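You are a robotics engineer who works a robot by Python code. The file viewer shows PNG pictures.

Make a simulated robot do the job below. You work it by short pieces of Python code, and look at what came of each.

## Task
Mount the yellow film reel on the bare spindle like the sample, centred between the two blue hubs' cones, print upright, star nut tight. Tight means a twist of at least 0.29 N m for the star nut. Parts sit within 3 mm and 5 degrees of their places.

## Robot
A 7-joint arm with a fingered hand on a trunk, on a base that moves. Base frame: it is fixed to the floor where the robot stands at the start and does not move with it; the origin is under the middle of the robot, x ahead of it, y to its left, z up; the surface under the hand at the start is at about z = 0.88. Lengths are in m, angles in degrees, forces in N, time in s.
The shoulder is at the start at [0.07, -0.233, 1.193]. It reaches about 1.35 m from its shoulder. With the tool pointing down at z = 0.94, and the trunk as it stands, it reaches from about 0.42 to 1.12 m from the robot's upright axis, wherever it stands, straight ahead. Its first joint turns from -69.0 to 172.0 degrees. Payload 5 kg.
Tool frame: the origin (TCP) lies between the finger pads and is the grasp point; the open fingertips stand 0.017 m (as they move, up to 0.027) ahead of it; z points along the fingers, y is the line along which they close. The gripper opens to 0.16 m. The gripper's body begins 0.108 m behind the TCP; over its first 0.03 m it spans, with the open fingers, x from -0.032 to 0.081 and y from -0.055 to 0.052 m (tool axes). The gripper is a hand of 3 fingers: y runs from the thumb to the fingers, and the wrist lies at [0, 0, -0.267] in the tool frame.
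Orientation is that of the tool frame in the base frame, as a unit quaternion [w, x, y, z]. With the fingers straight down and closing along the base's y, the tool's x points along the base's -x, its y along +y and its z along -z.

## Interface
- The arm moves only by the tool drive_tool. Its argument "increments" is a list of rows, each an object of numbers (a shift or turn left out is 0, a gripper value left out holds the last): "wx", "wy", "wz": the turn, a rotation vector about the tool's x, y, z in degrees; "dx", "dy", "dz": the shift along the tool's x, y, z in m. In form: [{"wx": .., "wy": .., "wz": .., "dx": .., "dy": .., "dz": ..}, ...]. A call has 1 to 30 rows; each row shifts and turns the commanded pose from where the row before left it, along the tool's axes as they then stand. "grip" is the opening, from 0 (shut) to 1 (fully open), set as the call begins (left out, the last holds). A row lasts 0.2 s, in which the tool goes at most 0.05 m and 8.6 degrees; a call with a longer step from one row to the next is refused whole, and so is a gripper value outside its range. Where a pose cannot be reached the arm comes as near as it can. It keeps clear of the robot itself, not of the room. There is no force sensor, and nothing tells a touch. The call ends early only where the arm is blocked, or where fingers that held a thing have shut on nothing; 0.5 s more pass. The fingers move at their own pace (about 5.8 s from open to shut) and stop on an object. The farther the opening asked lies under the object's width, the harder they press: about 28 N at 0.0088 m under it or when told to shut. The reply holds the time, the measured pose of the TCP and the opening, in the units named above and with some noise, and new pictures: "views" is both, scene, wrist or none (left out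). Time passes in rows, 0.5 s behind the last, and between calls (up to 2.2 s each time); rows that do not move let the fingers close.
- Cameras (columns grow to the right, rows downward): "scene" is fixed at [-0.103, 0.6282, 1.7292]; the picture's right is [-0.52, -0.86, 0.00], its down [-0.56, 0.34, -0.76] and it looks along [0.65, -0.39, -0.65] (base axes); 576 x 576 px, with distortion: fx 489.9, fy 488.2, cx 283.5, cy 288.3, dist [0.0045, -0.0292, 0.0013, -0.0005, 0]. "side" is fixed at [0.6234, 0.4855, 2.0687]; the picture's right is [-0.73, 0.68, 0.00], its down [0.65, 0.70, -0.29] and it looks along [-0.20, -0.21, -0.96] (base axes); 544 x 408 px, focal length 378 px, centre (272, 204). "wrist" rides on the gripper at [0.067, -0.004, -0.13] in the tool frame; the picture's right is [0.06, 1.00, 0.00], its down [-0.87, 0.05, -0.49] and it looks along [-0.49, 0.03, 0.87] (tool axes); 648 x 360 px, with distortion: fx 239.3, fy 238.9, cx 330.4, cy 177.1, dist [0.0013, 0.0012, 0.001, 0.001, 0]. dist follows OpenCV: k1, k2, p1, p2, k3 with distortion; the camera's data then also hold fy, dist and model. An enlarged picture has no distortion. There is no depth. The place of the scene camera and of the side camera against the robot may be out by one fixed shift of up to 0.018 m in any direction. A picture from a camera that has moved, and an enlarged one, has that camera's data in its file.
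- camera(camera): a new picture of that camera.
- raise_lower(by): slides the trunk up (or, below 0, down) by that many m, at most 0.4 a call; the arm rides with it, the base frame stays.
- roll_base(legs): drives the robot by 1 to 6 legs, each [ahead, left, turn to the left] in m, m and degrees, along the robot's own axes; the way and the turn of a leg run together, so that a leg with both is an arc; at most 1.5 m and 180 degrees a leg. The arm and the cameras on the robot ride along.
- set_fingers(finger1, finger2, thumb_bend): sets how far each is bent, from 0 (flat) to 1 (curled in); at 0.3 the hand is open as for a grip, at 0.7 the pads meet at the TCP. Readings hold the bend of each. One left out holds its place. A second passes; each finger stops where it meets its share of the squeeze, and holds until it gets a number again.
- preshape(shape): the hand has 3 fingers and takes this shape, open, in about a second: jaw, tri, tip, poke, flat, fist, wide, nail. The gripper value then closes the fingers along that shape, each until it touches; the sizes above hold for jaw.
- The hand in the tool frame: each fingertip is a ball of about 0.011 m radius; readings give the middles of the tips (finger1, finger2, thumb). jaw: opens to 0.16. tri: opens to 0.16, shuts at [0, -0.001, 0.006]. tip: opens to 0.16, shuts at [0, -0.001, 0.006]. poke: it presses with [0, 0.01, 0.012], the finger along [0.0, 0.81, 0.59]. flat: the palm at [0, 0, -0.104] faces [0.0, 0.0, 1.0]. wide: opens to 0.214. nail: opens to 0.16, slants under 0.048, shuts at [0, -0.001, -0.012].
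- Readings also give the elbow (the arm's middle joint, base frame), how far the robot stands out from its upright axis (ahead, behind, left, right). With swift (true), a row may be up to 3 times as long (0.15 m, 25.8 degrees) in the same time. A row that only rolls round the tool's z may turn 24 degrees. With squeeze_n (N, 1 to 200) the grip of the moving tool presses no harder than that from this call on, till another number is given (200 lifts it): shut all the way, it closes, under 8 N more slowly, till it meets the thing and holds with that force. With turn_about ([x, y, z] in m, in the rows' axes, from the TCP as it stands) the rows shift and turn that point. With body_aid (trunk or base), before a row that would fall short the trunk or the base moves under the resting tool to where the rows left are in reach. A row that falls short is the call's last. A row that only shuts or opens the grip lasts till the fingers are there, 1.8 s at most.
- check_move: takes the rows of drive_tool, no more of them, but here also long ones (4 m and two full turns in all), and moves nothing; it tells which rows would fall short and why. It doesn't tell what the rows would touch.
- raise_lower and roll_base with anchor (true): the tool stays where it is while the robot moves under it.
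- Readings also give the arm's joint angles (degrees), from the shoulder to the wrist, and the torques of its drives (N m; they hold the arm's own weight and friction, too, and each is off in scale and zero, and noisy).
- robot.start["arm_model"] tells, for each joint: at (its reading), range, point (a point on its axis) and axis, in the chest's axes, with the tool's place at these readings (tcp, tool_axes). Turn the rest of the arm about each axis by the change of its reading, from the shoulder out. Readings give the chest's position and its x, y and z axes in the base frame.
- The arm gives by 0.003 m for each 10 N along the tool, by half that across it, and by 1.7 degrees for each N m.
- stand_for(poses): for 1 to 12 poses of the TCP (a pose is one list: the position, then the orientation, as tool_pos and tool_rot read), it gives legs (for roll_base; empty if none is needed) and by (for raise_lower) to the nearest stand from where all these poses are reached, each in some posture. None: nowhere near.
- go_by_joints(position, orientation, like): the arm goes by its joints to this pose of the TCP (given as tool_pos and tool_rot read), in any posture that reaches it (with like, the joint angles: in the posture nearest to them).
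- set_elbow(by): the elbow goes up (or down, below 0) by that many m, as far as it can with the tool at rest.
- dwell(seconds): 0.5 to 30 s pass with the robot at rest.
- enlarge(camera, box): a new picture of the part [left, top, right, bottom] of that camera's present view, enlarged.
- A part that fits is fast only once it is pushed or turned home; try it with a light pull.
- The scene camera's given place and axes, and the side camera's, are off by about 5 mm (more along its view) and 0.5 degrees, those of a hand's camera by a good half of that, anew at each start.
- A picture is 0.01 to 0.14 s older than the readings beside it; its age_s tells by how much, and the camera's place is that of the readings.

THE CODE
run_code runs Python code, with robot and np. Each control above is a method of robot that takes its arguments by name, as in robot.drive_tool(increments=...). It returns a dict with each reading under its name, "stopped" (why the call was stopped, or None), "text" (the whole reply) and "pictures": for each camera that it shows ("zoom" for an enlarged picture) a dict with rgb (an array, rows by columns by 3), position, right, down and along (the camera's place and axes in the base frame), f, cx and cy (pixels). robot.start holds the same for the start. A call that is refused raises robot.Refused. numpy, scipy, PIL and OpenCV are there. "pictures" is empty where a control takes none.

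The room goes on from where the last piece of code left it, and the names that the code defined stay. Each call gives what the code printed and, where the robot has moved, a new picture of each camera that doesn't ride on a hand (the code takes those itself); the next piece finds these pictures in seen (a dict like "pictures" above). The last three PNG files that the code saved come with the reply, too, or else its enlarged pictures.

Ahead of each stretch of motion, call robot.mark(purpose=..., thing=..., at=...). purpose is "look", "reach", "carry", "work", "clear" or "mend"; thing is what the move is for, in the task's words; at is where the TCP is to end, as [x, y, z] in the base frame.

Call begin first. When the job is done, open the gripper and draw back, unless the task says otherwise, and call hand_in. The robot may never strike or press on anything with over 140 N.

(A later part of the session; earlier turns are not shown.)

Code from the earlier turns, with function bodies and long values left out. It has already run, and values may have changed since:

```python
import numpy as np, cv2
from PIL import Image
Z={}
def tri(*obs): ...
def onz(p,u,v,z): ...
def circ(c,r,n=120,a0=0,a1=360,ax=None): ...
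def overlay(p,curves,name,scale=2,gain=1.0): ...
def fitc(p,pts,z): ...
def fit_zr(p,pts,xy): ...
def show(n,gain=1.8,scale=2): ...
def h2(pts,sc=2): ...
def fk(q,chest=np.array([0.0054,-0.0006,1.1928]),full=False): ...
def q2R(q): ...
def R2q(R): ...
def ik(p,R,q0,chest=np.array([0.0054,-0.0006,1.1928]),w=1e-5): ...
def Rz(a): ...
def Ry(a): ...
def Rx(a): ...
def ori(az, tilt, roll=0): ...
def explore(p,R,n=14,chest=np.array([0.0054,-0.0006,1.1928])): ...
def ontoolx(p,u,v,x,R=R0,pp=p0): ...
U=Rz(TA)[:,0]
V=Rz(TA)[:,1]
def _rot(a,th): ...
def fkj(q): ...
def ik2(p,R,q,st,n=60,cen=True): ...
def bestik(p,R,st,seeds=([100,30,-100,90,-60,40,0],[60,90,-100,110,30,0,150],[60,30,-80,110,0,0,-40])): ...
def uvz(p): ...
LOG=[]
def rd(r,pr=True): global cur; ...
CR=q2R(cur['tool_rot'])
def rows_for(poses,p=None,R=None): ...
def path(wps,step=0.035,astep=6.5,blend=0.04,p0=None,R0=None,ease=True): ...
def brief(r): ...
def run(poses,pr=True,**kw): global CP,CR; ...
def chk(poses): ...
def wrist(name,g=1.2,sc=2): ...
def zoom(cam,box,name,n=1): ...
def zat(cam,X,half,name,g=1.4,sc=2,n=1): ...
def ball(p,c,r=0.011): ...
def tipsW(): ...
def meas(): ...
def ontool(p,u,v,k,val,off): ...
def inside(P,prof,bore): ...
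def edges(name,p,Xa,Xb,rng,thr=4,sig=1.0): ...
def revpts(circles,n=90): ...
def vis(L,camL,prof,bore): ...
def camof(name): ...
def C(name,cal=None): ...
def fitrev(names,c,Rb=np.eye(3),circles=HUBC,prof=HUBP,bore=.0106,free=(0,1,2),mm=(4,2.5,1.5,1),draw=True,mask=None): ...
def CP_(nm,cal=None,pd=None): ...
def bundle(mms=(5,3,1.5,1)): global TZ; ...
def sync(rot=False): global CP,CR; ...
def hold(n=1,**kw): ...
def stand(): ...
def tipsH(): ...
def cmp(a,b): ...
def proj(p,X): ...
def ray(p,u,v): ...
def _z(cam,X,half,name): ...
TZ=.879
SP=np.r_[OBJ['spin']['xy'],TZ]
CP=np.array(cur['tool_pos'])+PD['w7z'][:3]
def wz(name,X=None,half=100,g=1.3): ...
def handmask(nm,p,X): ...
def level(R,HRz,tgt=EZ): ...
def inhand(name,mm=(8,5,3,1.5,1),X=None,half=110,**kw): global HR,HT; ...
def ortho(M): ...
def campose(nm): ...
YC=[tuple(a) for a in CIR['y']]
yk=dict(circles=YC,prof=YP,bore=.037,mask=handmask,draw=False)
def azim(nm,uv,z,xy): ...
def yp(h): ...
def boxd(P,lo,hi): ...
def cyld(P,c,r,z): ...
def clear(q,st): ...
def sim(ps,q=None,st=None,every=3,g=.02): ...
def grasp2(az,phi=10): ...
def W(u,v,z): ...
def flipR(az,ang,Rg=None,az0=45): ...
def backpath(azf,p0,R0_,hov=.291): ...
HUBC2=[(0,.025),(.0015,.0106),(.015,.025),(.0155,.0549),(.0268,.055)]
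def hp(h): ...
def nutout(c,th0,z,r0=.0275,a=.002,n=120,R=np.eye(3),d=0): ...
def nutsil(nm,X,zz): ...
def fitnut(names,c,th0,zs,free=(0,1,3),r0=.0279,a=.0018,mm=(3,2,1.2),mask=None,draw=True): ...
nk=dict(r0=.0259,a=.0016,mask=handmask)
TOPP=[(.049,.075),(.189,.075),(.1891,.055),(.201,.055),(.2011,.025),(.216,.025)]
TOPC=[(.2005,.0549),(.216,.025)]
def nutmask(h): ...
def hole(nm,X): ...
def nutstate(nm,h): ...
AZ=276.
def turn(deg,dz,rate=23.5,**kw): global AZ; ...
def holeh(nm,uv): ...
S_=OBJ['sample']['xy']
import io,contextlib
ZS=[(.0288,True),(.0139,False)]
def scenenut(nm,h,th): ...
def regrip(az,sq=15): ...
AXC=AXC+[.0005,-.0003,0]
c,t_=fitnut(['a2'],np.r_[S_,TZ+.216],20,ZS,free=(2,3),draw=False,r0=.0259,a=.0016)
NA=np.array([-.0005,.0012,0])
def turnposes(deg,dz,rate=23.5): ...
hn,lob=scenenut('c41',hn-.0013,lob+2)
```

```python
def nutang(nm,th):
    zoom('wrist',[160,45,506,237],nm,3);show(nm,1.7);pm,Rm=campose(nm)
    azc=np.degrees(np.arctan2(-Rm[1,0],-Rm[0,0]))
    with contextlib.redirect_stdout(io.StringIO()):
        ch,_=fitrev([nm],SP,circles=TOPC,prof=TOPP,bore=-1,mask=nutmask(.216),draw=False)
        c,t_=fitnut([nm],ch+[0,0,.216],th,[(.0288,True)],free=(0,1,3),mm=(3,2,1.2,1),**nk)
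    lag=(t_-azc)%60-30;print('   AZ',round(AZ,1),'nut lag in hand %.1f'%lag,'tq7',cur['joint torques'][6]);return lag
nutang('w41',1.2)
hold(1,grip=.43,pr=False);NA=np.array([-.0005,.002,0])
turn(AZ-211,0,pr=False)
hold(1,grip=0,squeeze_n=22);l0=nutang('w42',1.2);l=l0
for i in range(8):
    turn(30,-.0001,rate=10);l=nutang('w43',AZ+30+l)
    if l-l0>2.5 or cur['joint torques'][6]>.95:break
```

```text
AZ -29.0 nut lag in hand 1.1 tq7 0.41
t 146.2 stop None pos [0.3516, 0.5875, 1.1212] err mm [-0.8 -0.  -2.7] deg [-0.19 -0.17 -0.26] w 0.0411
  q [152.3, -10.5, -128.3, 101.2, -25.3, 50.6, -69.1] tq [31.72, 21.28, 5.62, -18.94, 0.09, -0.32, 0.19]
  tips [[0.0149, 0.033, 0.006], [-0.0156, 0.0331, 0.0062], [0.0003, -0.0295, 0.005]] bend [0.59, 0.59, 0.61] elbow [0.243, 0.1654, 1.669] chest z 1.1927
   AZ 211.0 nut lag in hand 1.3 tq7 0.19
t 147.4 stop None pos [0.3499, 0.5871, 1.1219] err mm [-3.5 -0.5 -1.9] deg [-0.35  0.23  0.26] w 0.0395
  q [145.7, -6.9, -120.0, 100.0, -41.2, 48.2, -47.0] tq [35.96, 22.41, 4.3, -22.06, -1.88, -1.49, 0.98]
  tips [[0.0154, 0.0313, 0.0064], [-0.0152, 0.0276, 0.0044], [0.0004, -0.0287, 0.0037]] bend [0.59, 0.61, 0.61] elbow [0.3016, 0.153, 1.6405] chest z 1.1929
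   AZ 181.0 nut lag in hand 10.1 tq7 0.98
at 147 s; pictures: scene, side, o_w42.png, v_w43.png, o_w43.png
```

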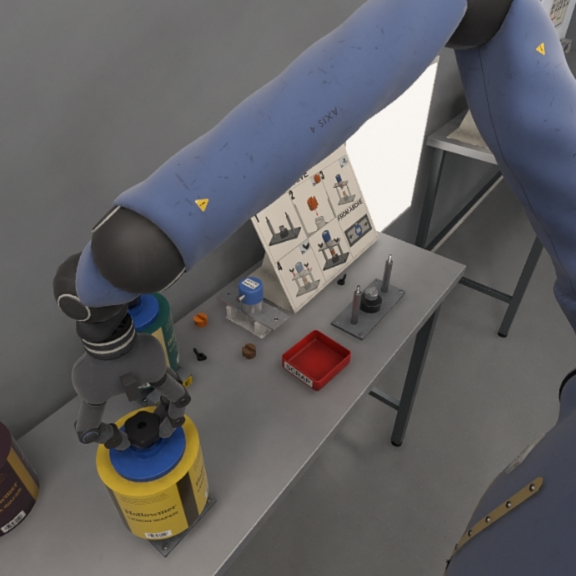

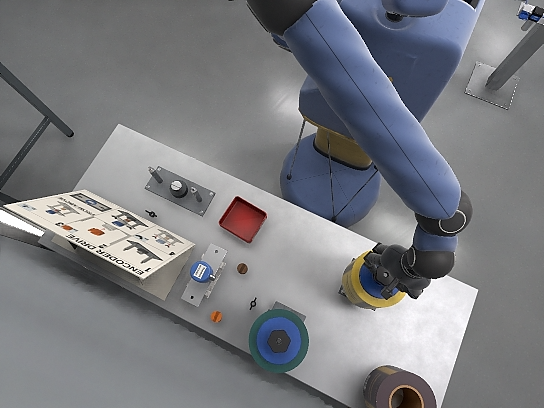

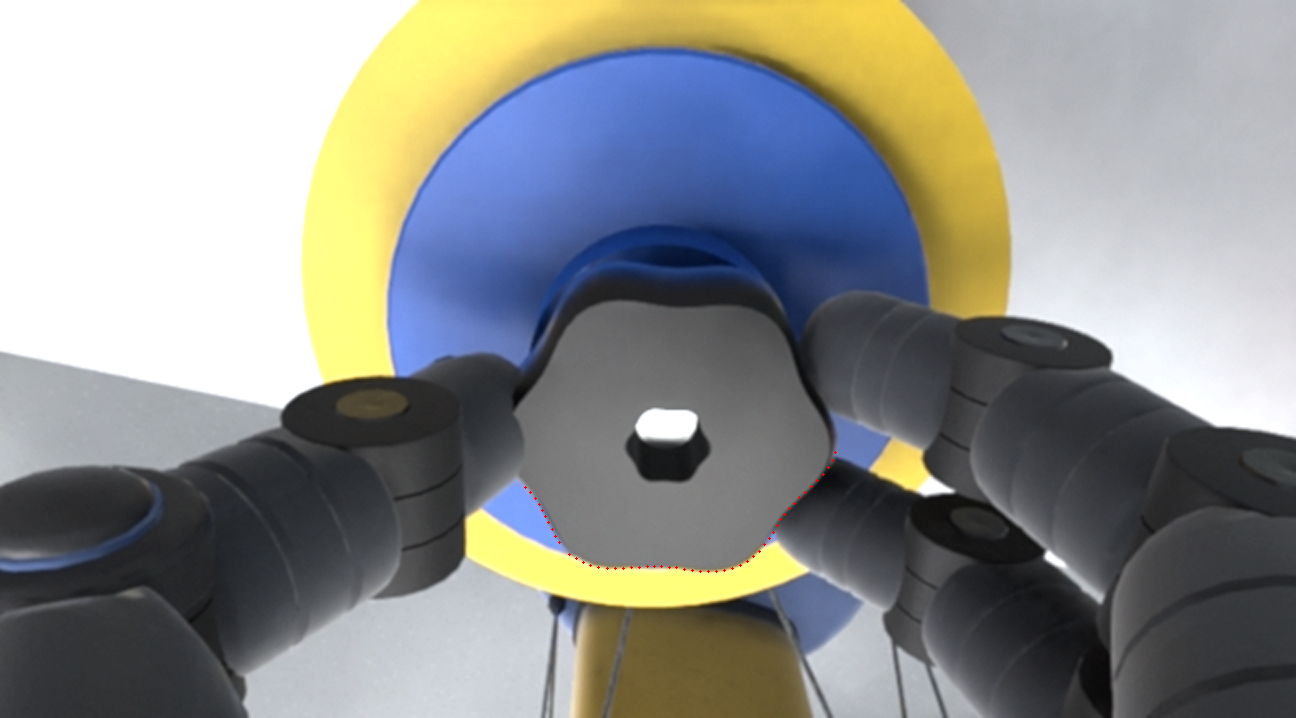

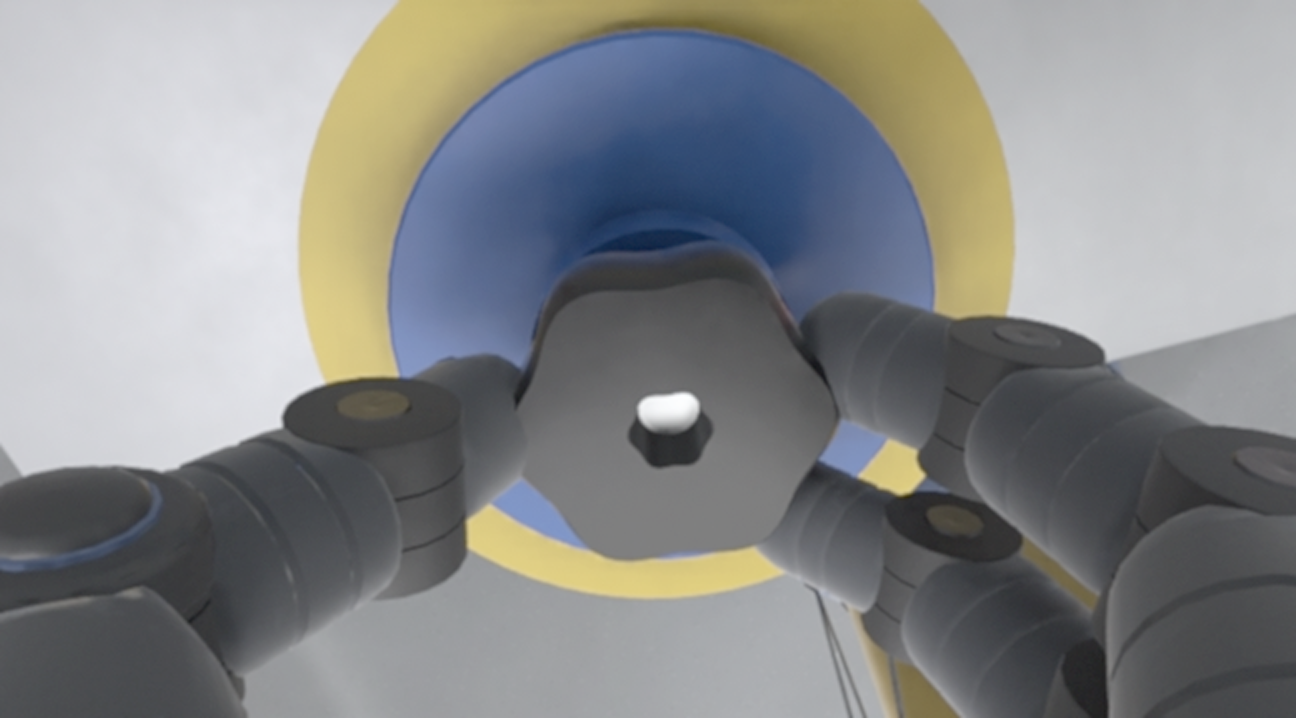

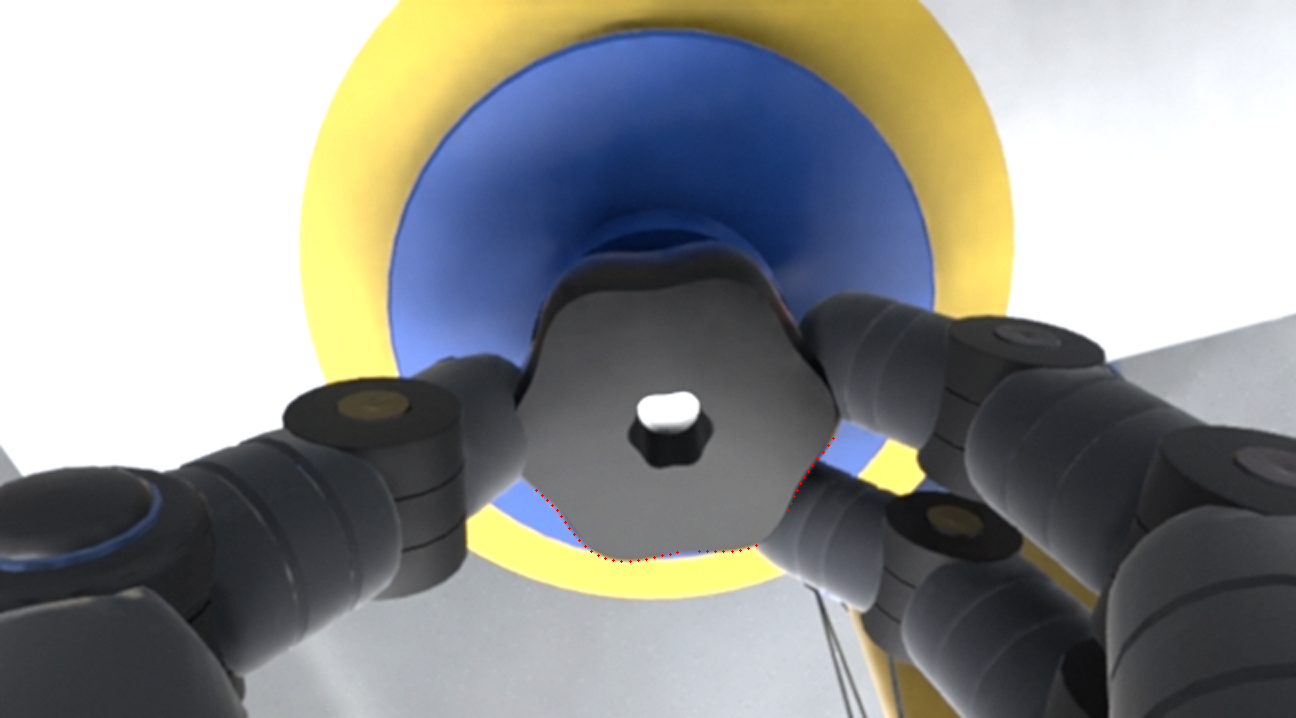

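```python
base=np.array([l_['joint torques'][6] for l_ in LOG[:-1]]);print('baseline',base.mean().round(3),base.std().round(3),len(base),base[-22:].mean().round(3))
hn,lobA=scenenut('c43',.216,40)
turn(14,0,rate=3,grip=0,squeeze_n=200);l=nutang('w44',AZ+30+l+5)
tq=[cur['joint torques'][6]]
for i in range(3):
    r=rd(robot.dwell(seconds=.5),False);tq.append(r['joint torques'][6]);brief(r)
print('twist',np.array(tq)-base.mean())
hn,lobB=scenenut('c44',.216,lobA-4)
```

```text
baseline 0.474 0.144 63 0.442
NUT h 215.75 lobe 41.9 hole (np.float64(217.2), np.float64(0.72))
t 148.8 stop None pos [0.3508, 0.5887, 1.1217] err mm [-3.1  1.3 -2.1] deg [0.03 0.23 0.6 ] w 0.0384
  q [144.0, -6.0, -117.9, 99.8, -44.9, 47.1, -35.0] tq [37.38, 23.53, 2.86, -18.91, -3.37, -1.21, 1.02]
  tips [[0.0154, 0.0313, 0.0064], [-0.0154, 0.0265, 0.0045], [0.0004, -0.0287, 0.0037]] bend [0.59, 0.62, 0.61] elbow [0.3195, 0.1538, 1.6318] chest z 1.1929
   AZ 167.0 nut lag in hand 12.9 tq7 1.02
t 149.3 stop None pos [0.3508, 0.5887, 1.1217] err mm [-3.1  1.3 -2.1] deg [0.03 0.23 0.6 ] w 0.0384
  q [144.0, -6.0, -117.9, 99.8, -44.9, 47.2, -35.0] tq [36.84, 23.9, 2.09, -20.57, -3.38, -1.36, 1.28]
  tips [[0.0154, 0.0313, 0.0064], [-0.0154, 0.0265, 0.0045], [0.0004, -0.0287, 0.0037]] bend [0.59, 0.62, 0.61] elbow [0.3198, 0.1532, 1.6345] chest z 1.1929
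t 149.8 stop None pos [0.3509, 0.5887, 1.1217] err mm [-3.   1.3 -2.1] deg [0.03 0.23 0.6 ] w 0.0384
  q [144.0, -6.0, -117.9, 99.7, -44.9, 47.2, -35.0] tq [36.7, 23.58, 3.33, -21.53, -3.51, -1.44, 1.02]
  tips [[0.0154, 0.0313, 0.0064], [-0.0154, 0.0265, 0.0045], [0.0004, -0.0287, 0.0037]] bend [0.59, 0.62, 0.61] elbow [0.3198, 0.1532, 1.6345] chest z 1.1929
t 150.3 stop None pos [0.3509, 0.5887, 1.1217] err mm [-3.   1.3 -2.1] deg [0.03 0.23 0.6 ] w 0.0384
  q [144.0, -6.0, -117.9, 99.7, -44.9, 47.2, -35.0] tq [37.41, 23.56, 3.45, -21.53, -3.49, -1.41, 1.24]
  tips [[0.0154, 0.0313, 0.0064], [-0.0154, 0.0265, 0.0045], [0.0004, -0.0287, 0.0037]] bend [0.59, 0.62, 0.61] elbow [0.3198, 0.1532, 1.6345] chest z 1.1929
twist [0.5463 0.8063 0.5463 0.7663]
NUT h 215.67 lobe 30.8 hole (np.float64(217.46), np.float64(0.73))
at 150 s; pictures: scene, side, o_w44.png, v_c44.png, o_c44.png
```

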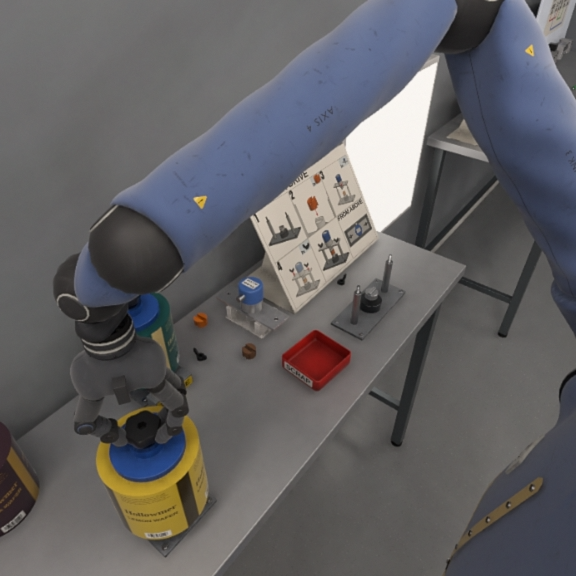

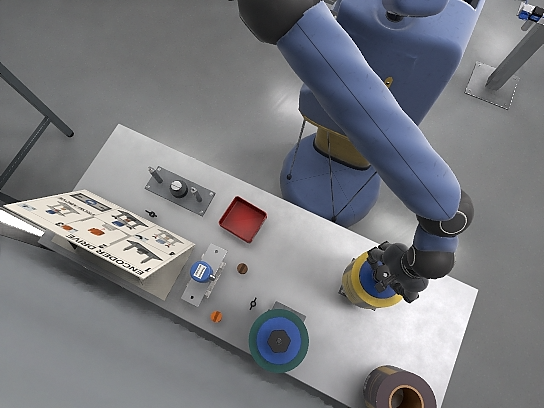

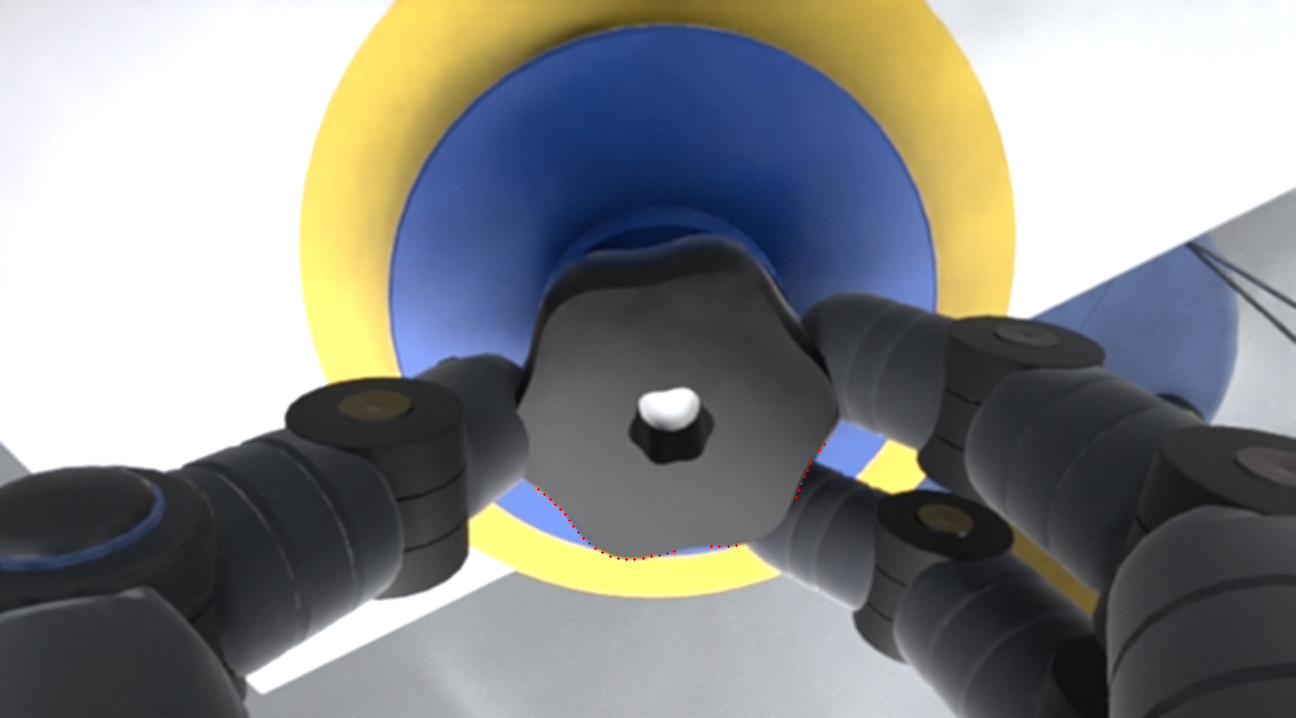

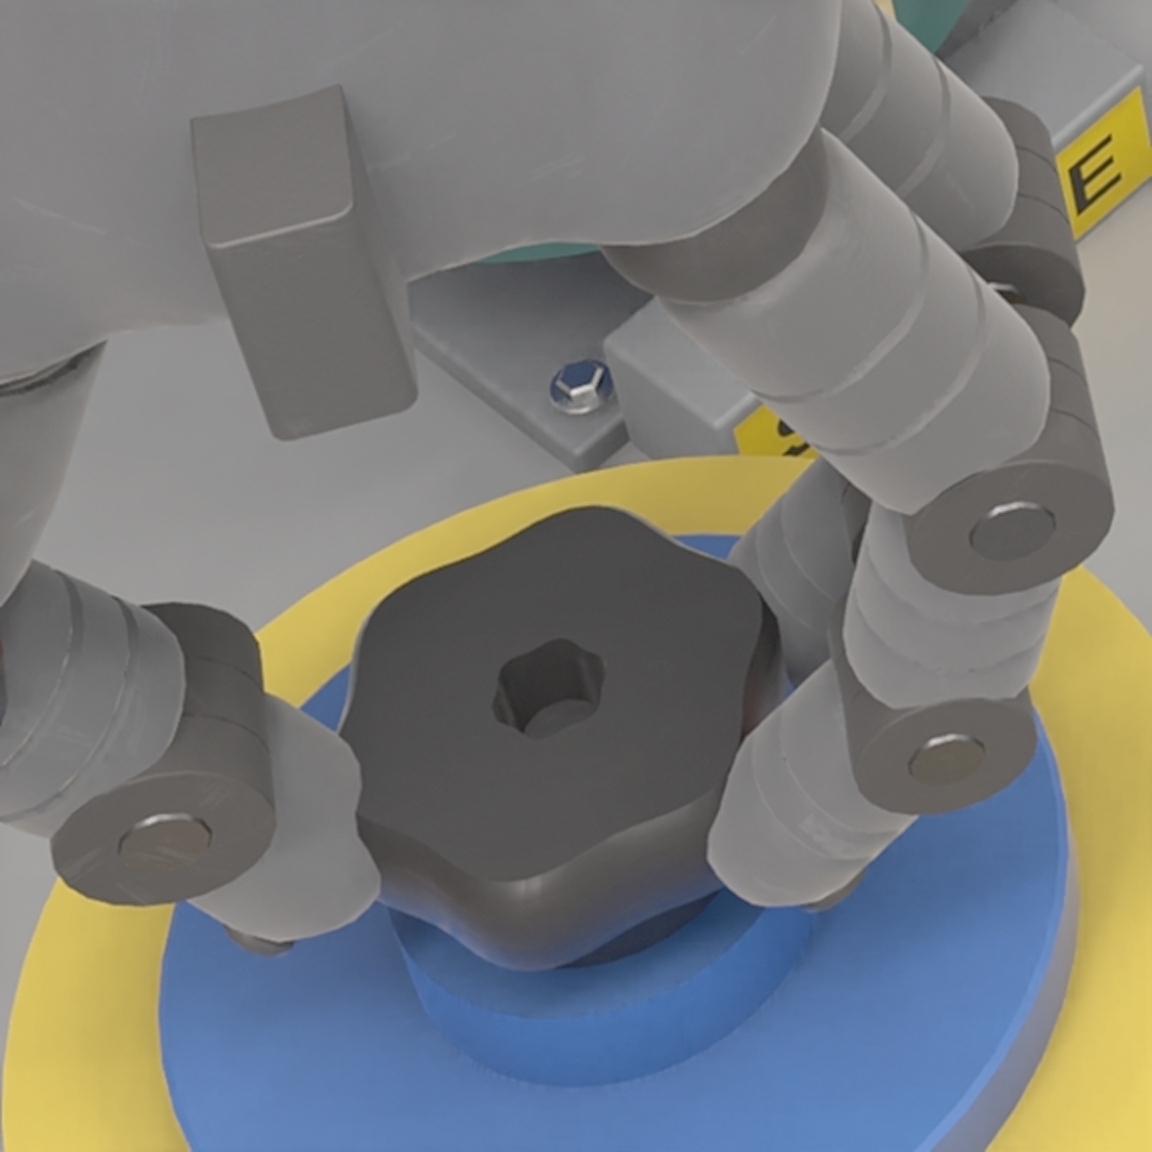

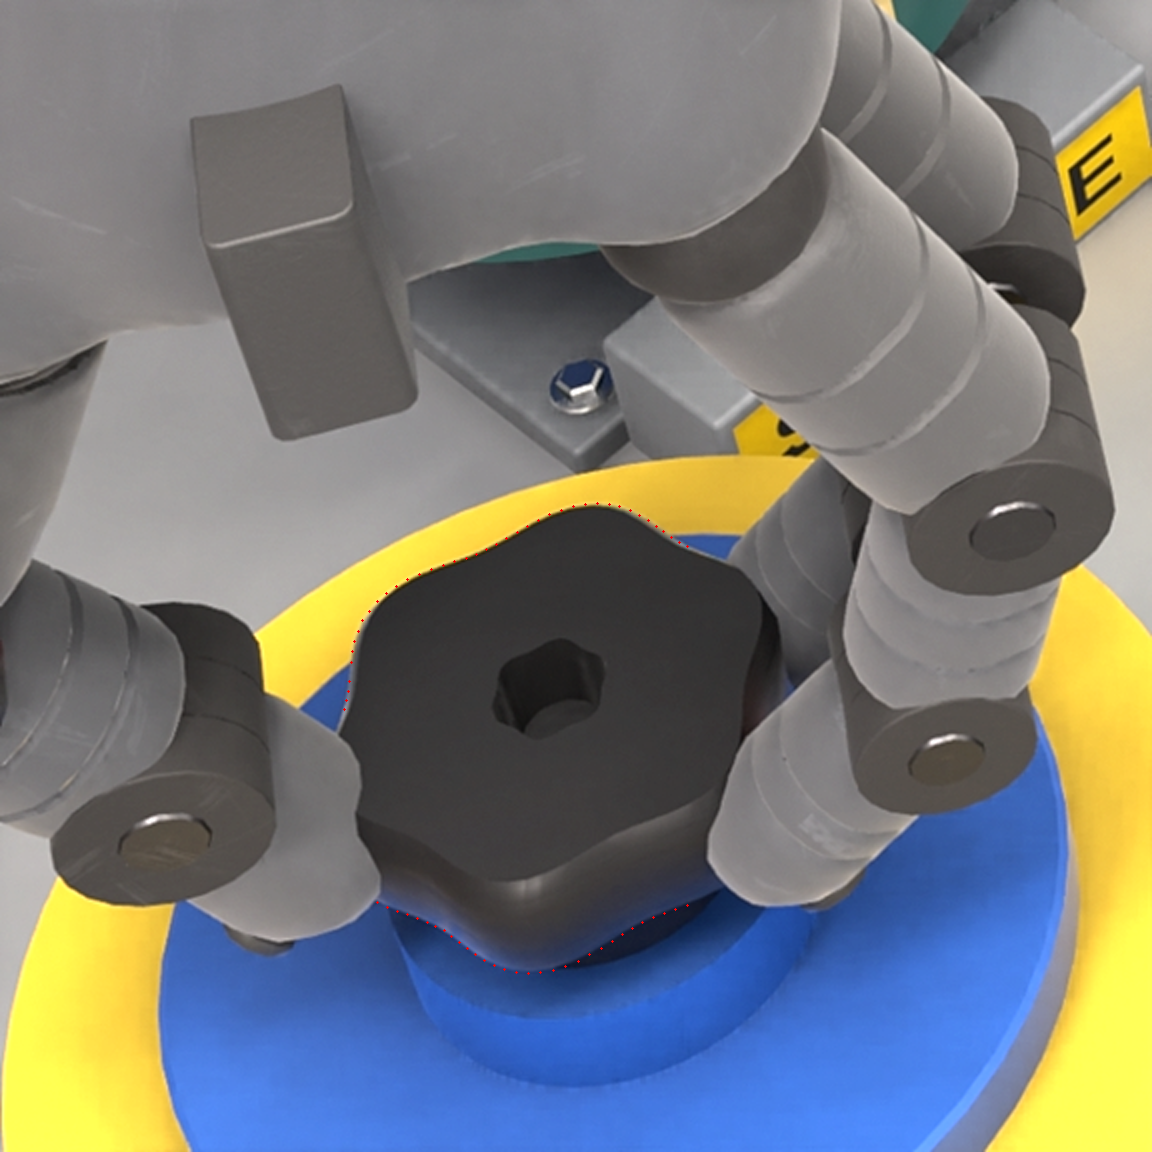

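```python
endp=CP+[0,0,.17]-V*.10-U*.03
robot.mark(purpose="clear",thing="star nut",at=endp.tolist())
hold(1,grip=.45)
hn,lobC=scenenut('c45',.216,lobB)
assert abs(lobC-lobB)<3
ps=path([(CP+[0,0,.08],CR),(endp,CR)],step=.02,blend=.03);chk(ps);run(ps,grip=1)
zat('scene',SP+[0,0,.13],80,'c46');zat('side',SP+[0,0,.17],40,'s46')
yk2=dict(yk);yk2['circles']=YC[:2]
c,_=fitrev(['c46','s46'],SP+[0,0,.049],free=range(5),**yk2);print('reel',(c-SP)*1e3)
c,_=fitrev(['c46','s46'],SP+[0,0,.216],Rx(180),circles=HUBC2[2:],free=range(5),mask=nutmask(.216),draw=False);print('top hub',(c-SP)*1e3)
hn,lobC=scenenut('c47',.216,lobB)
zoom('scene',[20,230,360,570],'fin');show('fin',1.2);show('c46',1.3)
a=robot.camera(camera='scene')['pictures']['scene']['rgb'];Image.fromarray(np.hstack([Z['scene']['rgb'],a])).save('cmp.png')
```

```text
t 151.6 stop None pos [0.3547, 0.5862, 1.1236] err mm [ 0.8 -1.2 -0.2] deg [ 0.13  0.1  -0.33] w 0.0722
  q [144.0, -5.7, -117.9, 99.9, -45.1, 46.9, -34.2] tq [35.9, 16.57, 8.62, -17.5, 0.05, 0.32, 0.32]
  tips [[0.0146, 0.0468, 0.0058], [-0.0147, 0.047, 0.006], [0.0001, -0.0489, 0.0049]] bend [0.52, 0.52, 0.52] elbow [0.3173, 0.1502, 1.6294] chest z 1.1916
NUT h 215.78 lobe 31.3 hole (np.float64(217.24), np.float64(0.71))
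13 rows: every row is in reach
fingertips at the last pose, as now bent (base frame): [[0.364, 0.434, 1.287], [0.335, 0.44, 1.286], [0.371, 0.53, 1.287]]
t 154.7 stop None pos [0.361, 0.4824, 1.2928] err mm [-0.4 -0.9 -1. ] deg [ 0.24  0.09 -0.33] w 0.1592
  q [157.5, 4.0, -118.8, 101.6, -49.5, 61.0, -42.8] tq [29.13, 13.07, 8.91, -18.21, -0.03, 0.33, 0.57]
  tips [[0.0148, 0.0903, 0.0056], [-0.0154, 0.0906, 0.0065], [0.0002, -0.0928, 0.0049]] bend [0.3, 0.3, 0.3] elbow [0.2525, 0.0238, 1.7072] chest z 1.1922
['c46', 's46'] c [0.3541 0.5855 0.9292] tilt [-0.    0.02] n 240 med mm 0.06
reel [ 0.5782  0.8813 49.0908]
['c46', 's46'] c [0.3534 0.5848 1.0959] tilt [0.04 0.09] n 301 med mm 0.14
top hub [ -0.1876   0.1613 215.7774]
NUT h 215.78 lobe 31.2 hole (np.float64(217.76), np.float64(0.13))
at 155 s; pictures: scene, side, v_fin.png, v_c46.png, cmp.png
```

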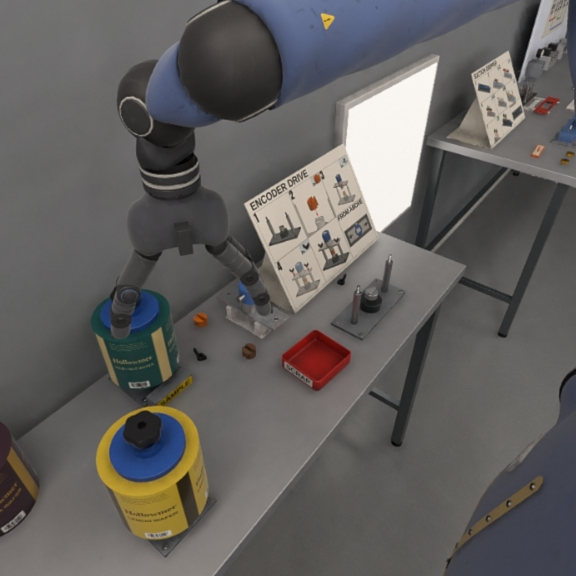

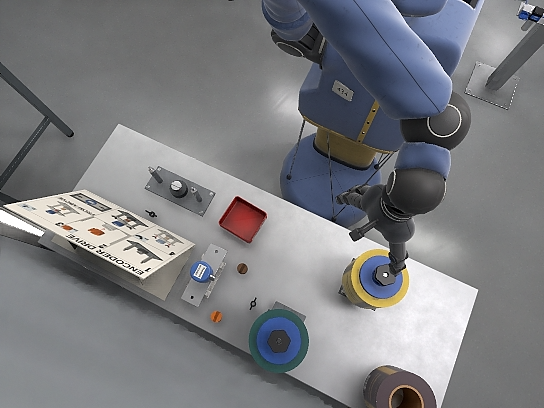

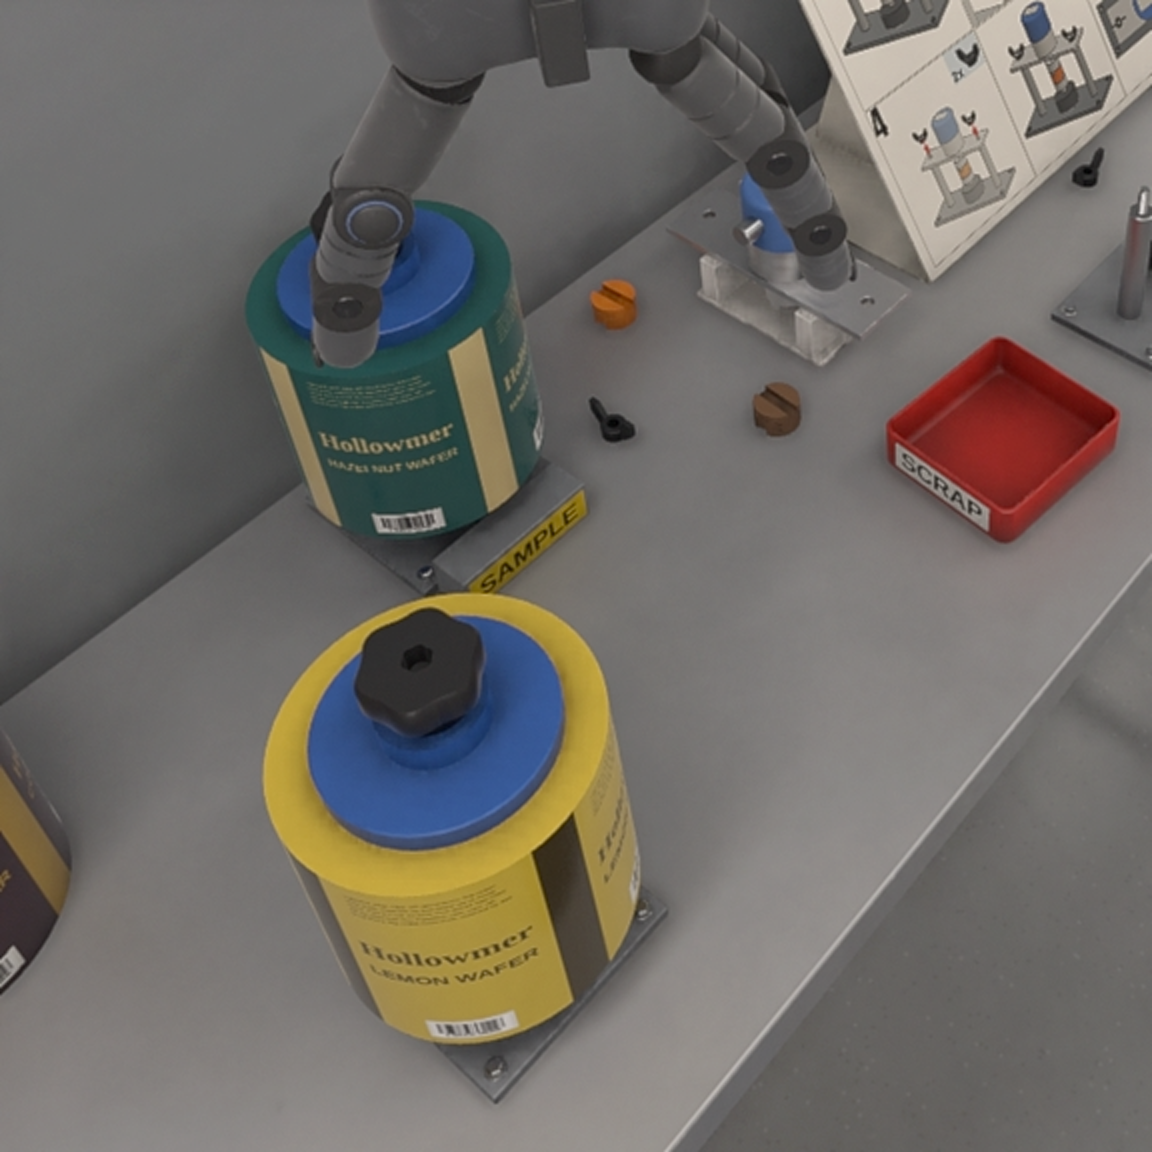

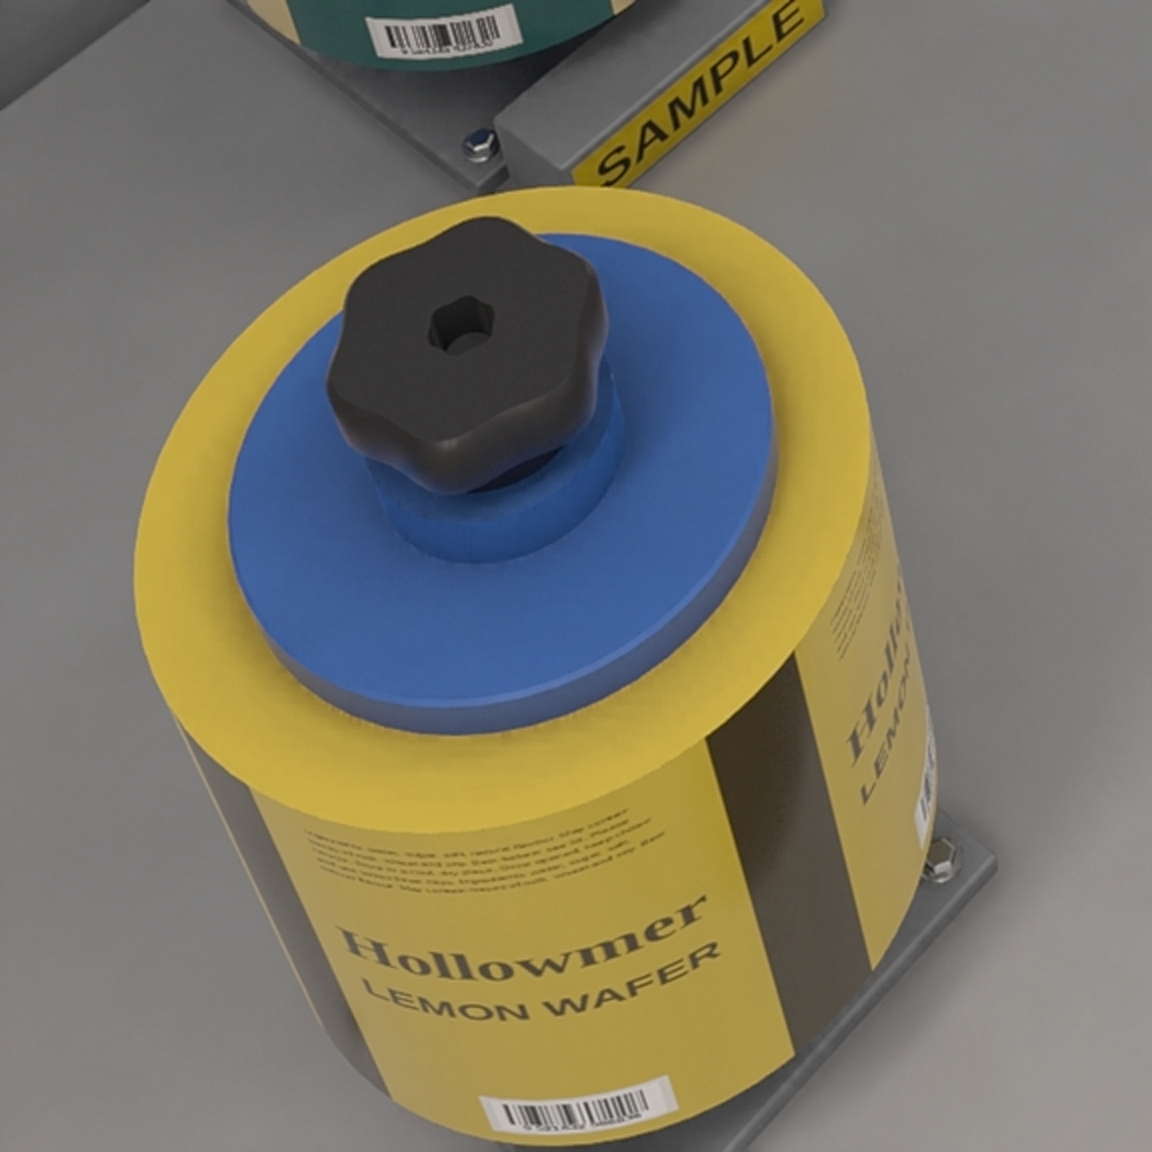

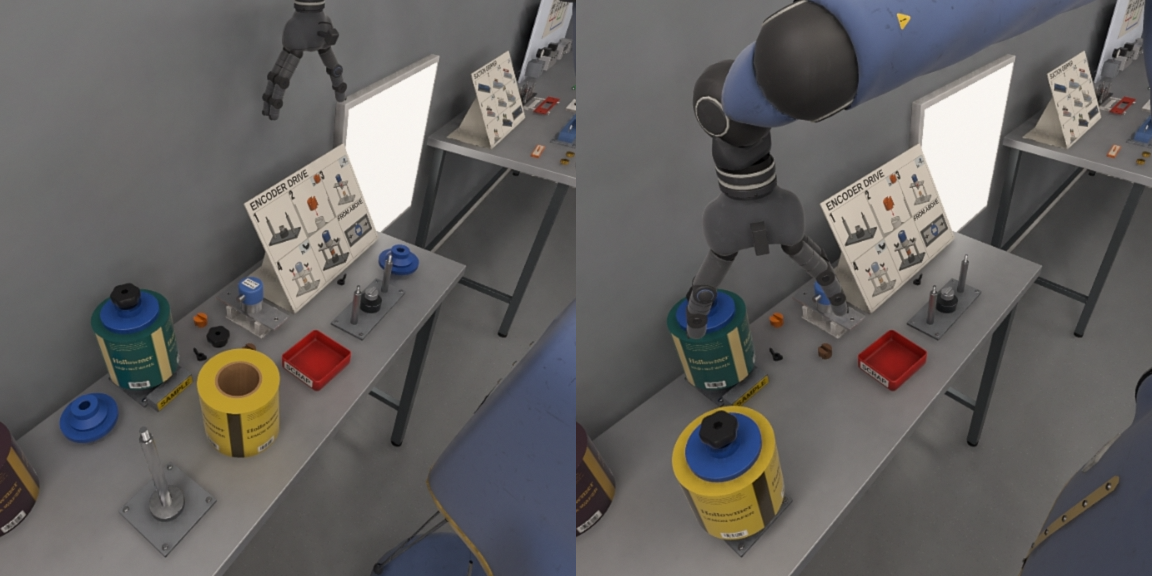

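Request:
hand_in()

```text
Handed in.
```

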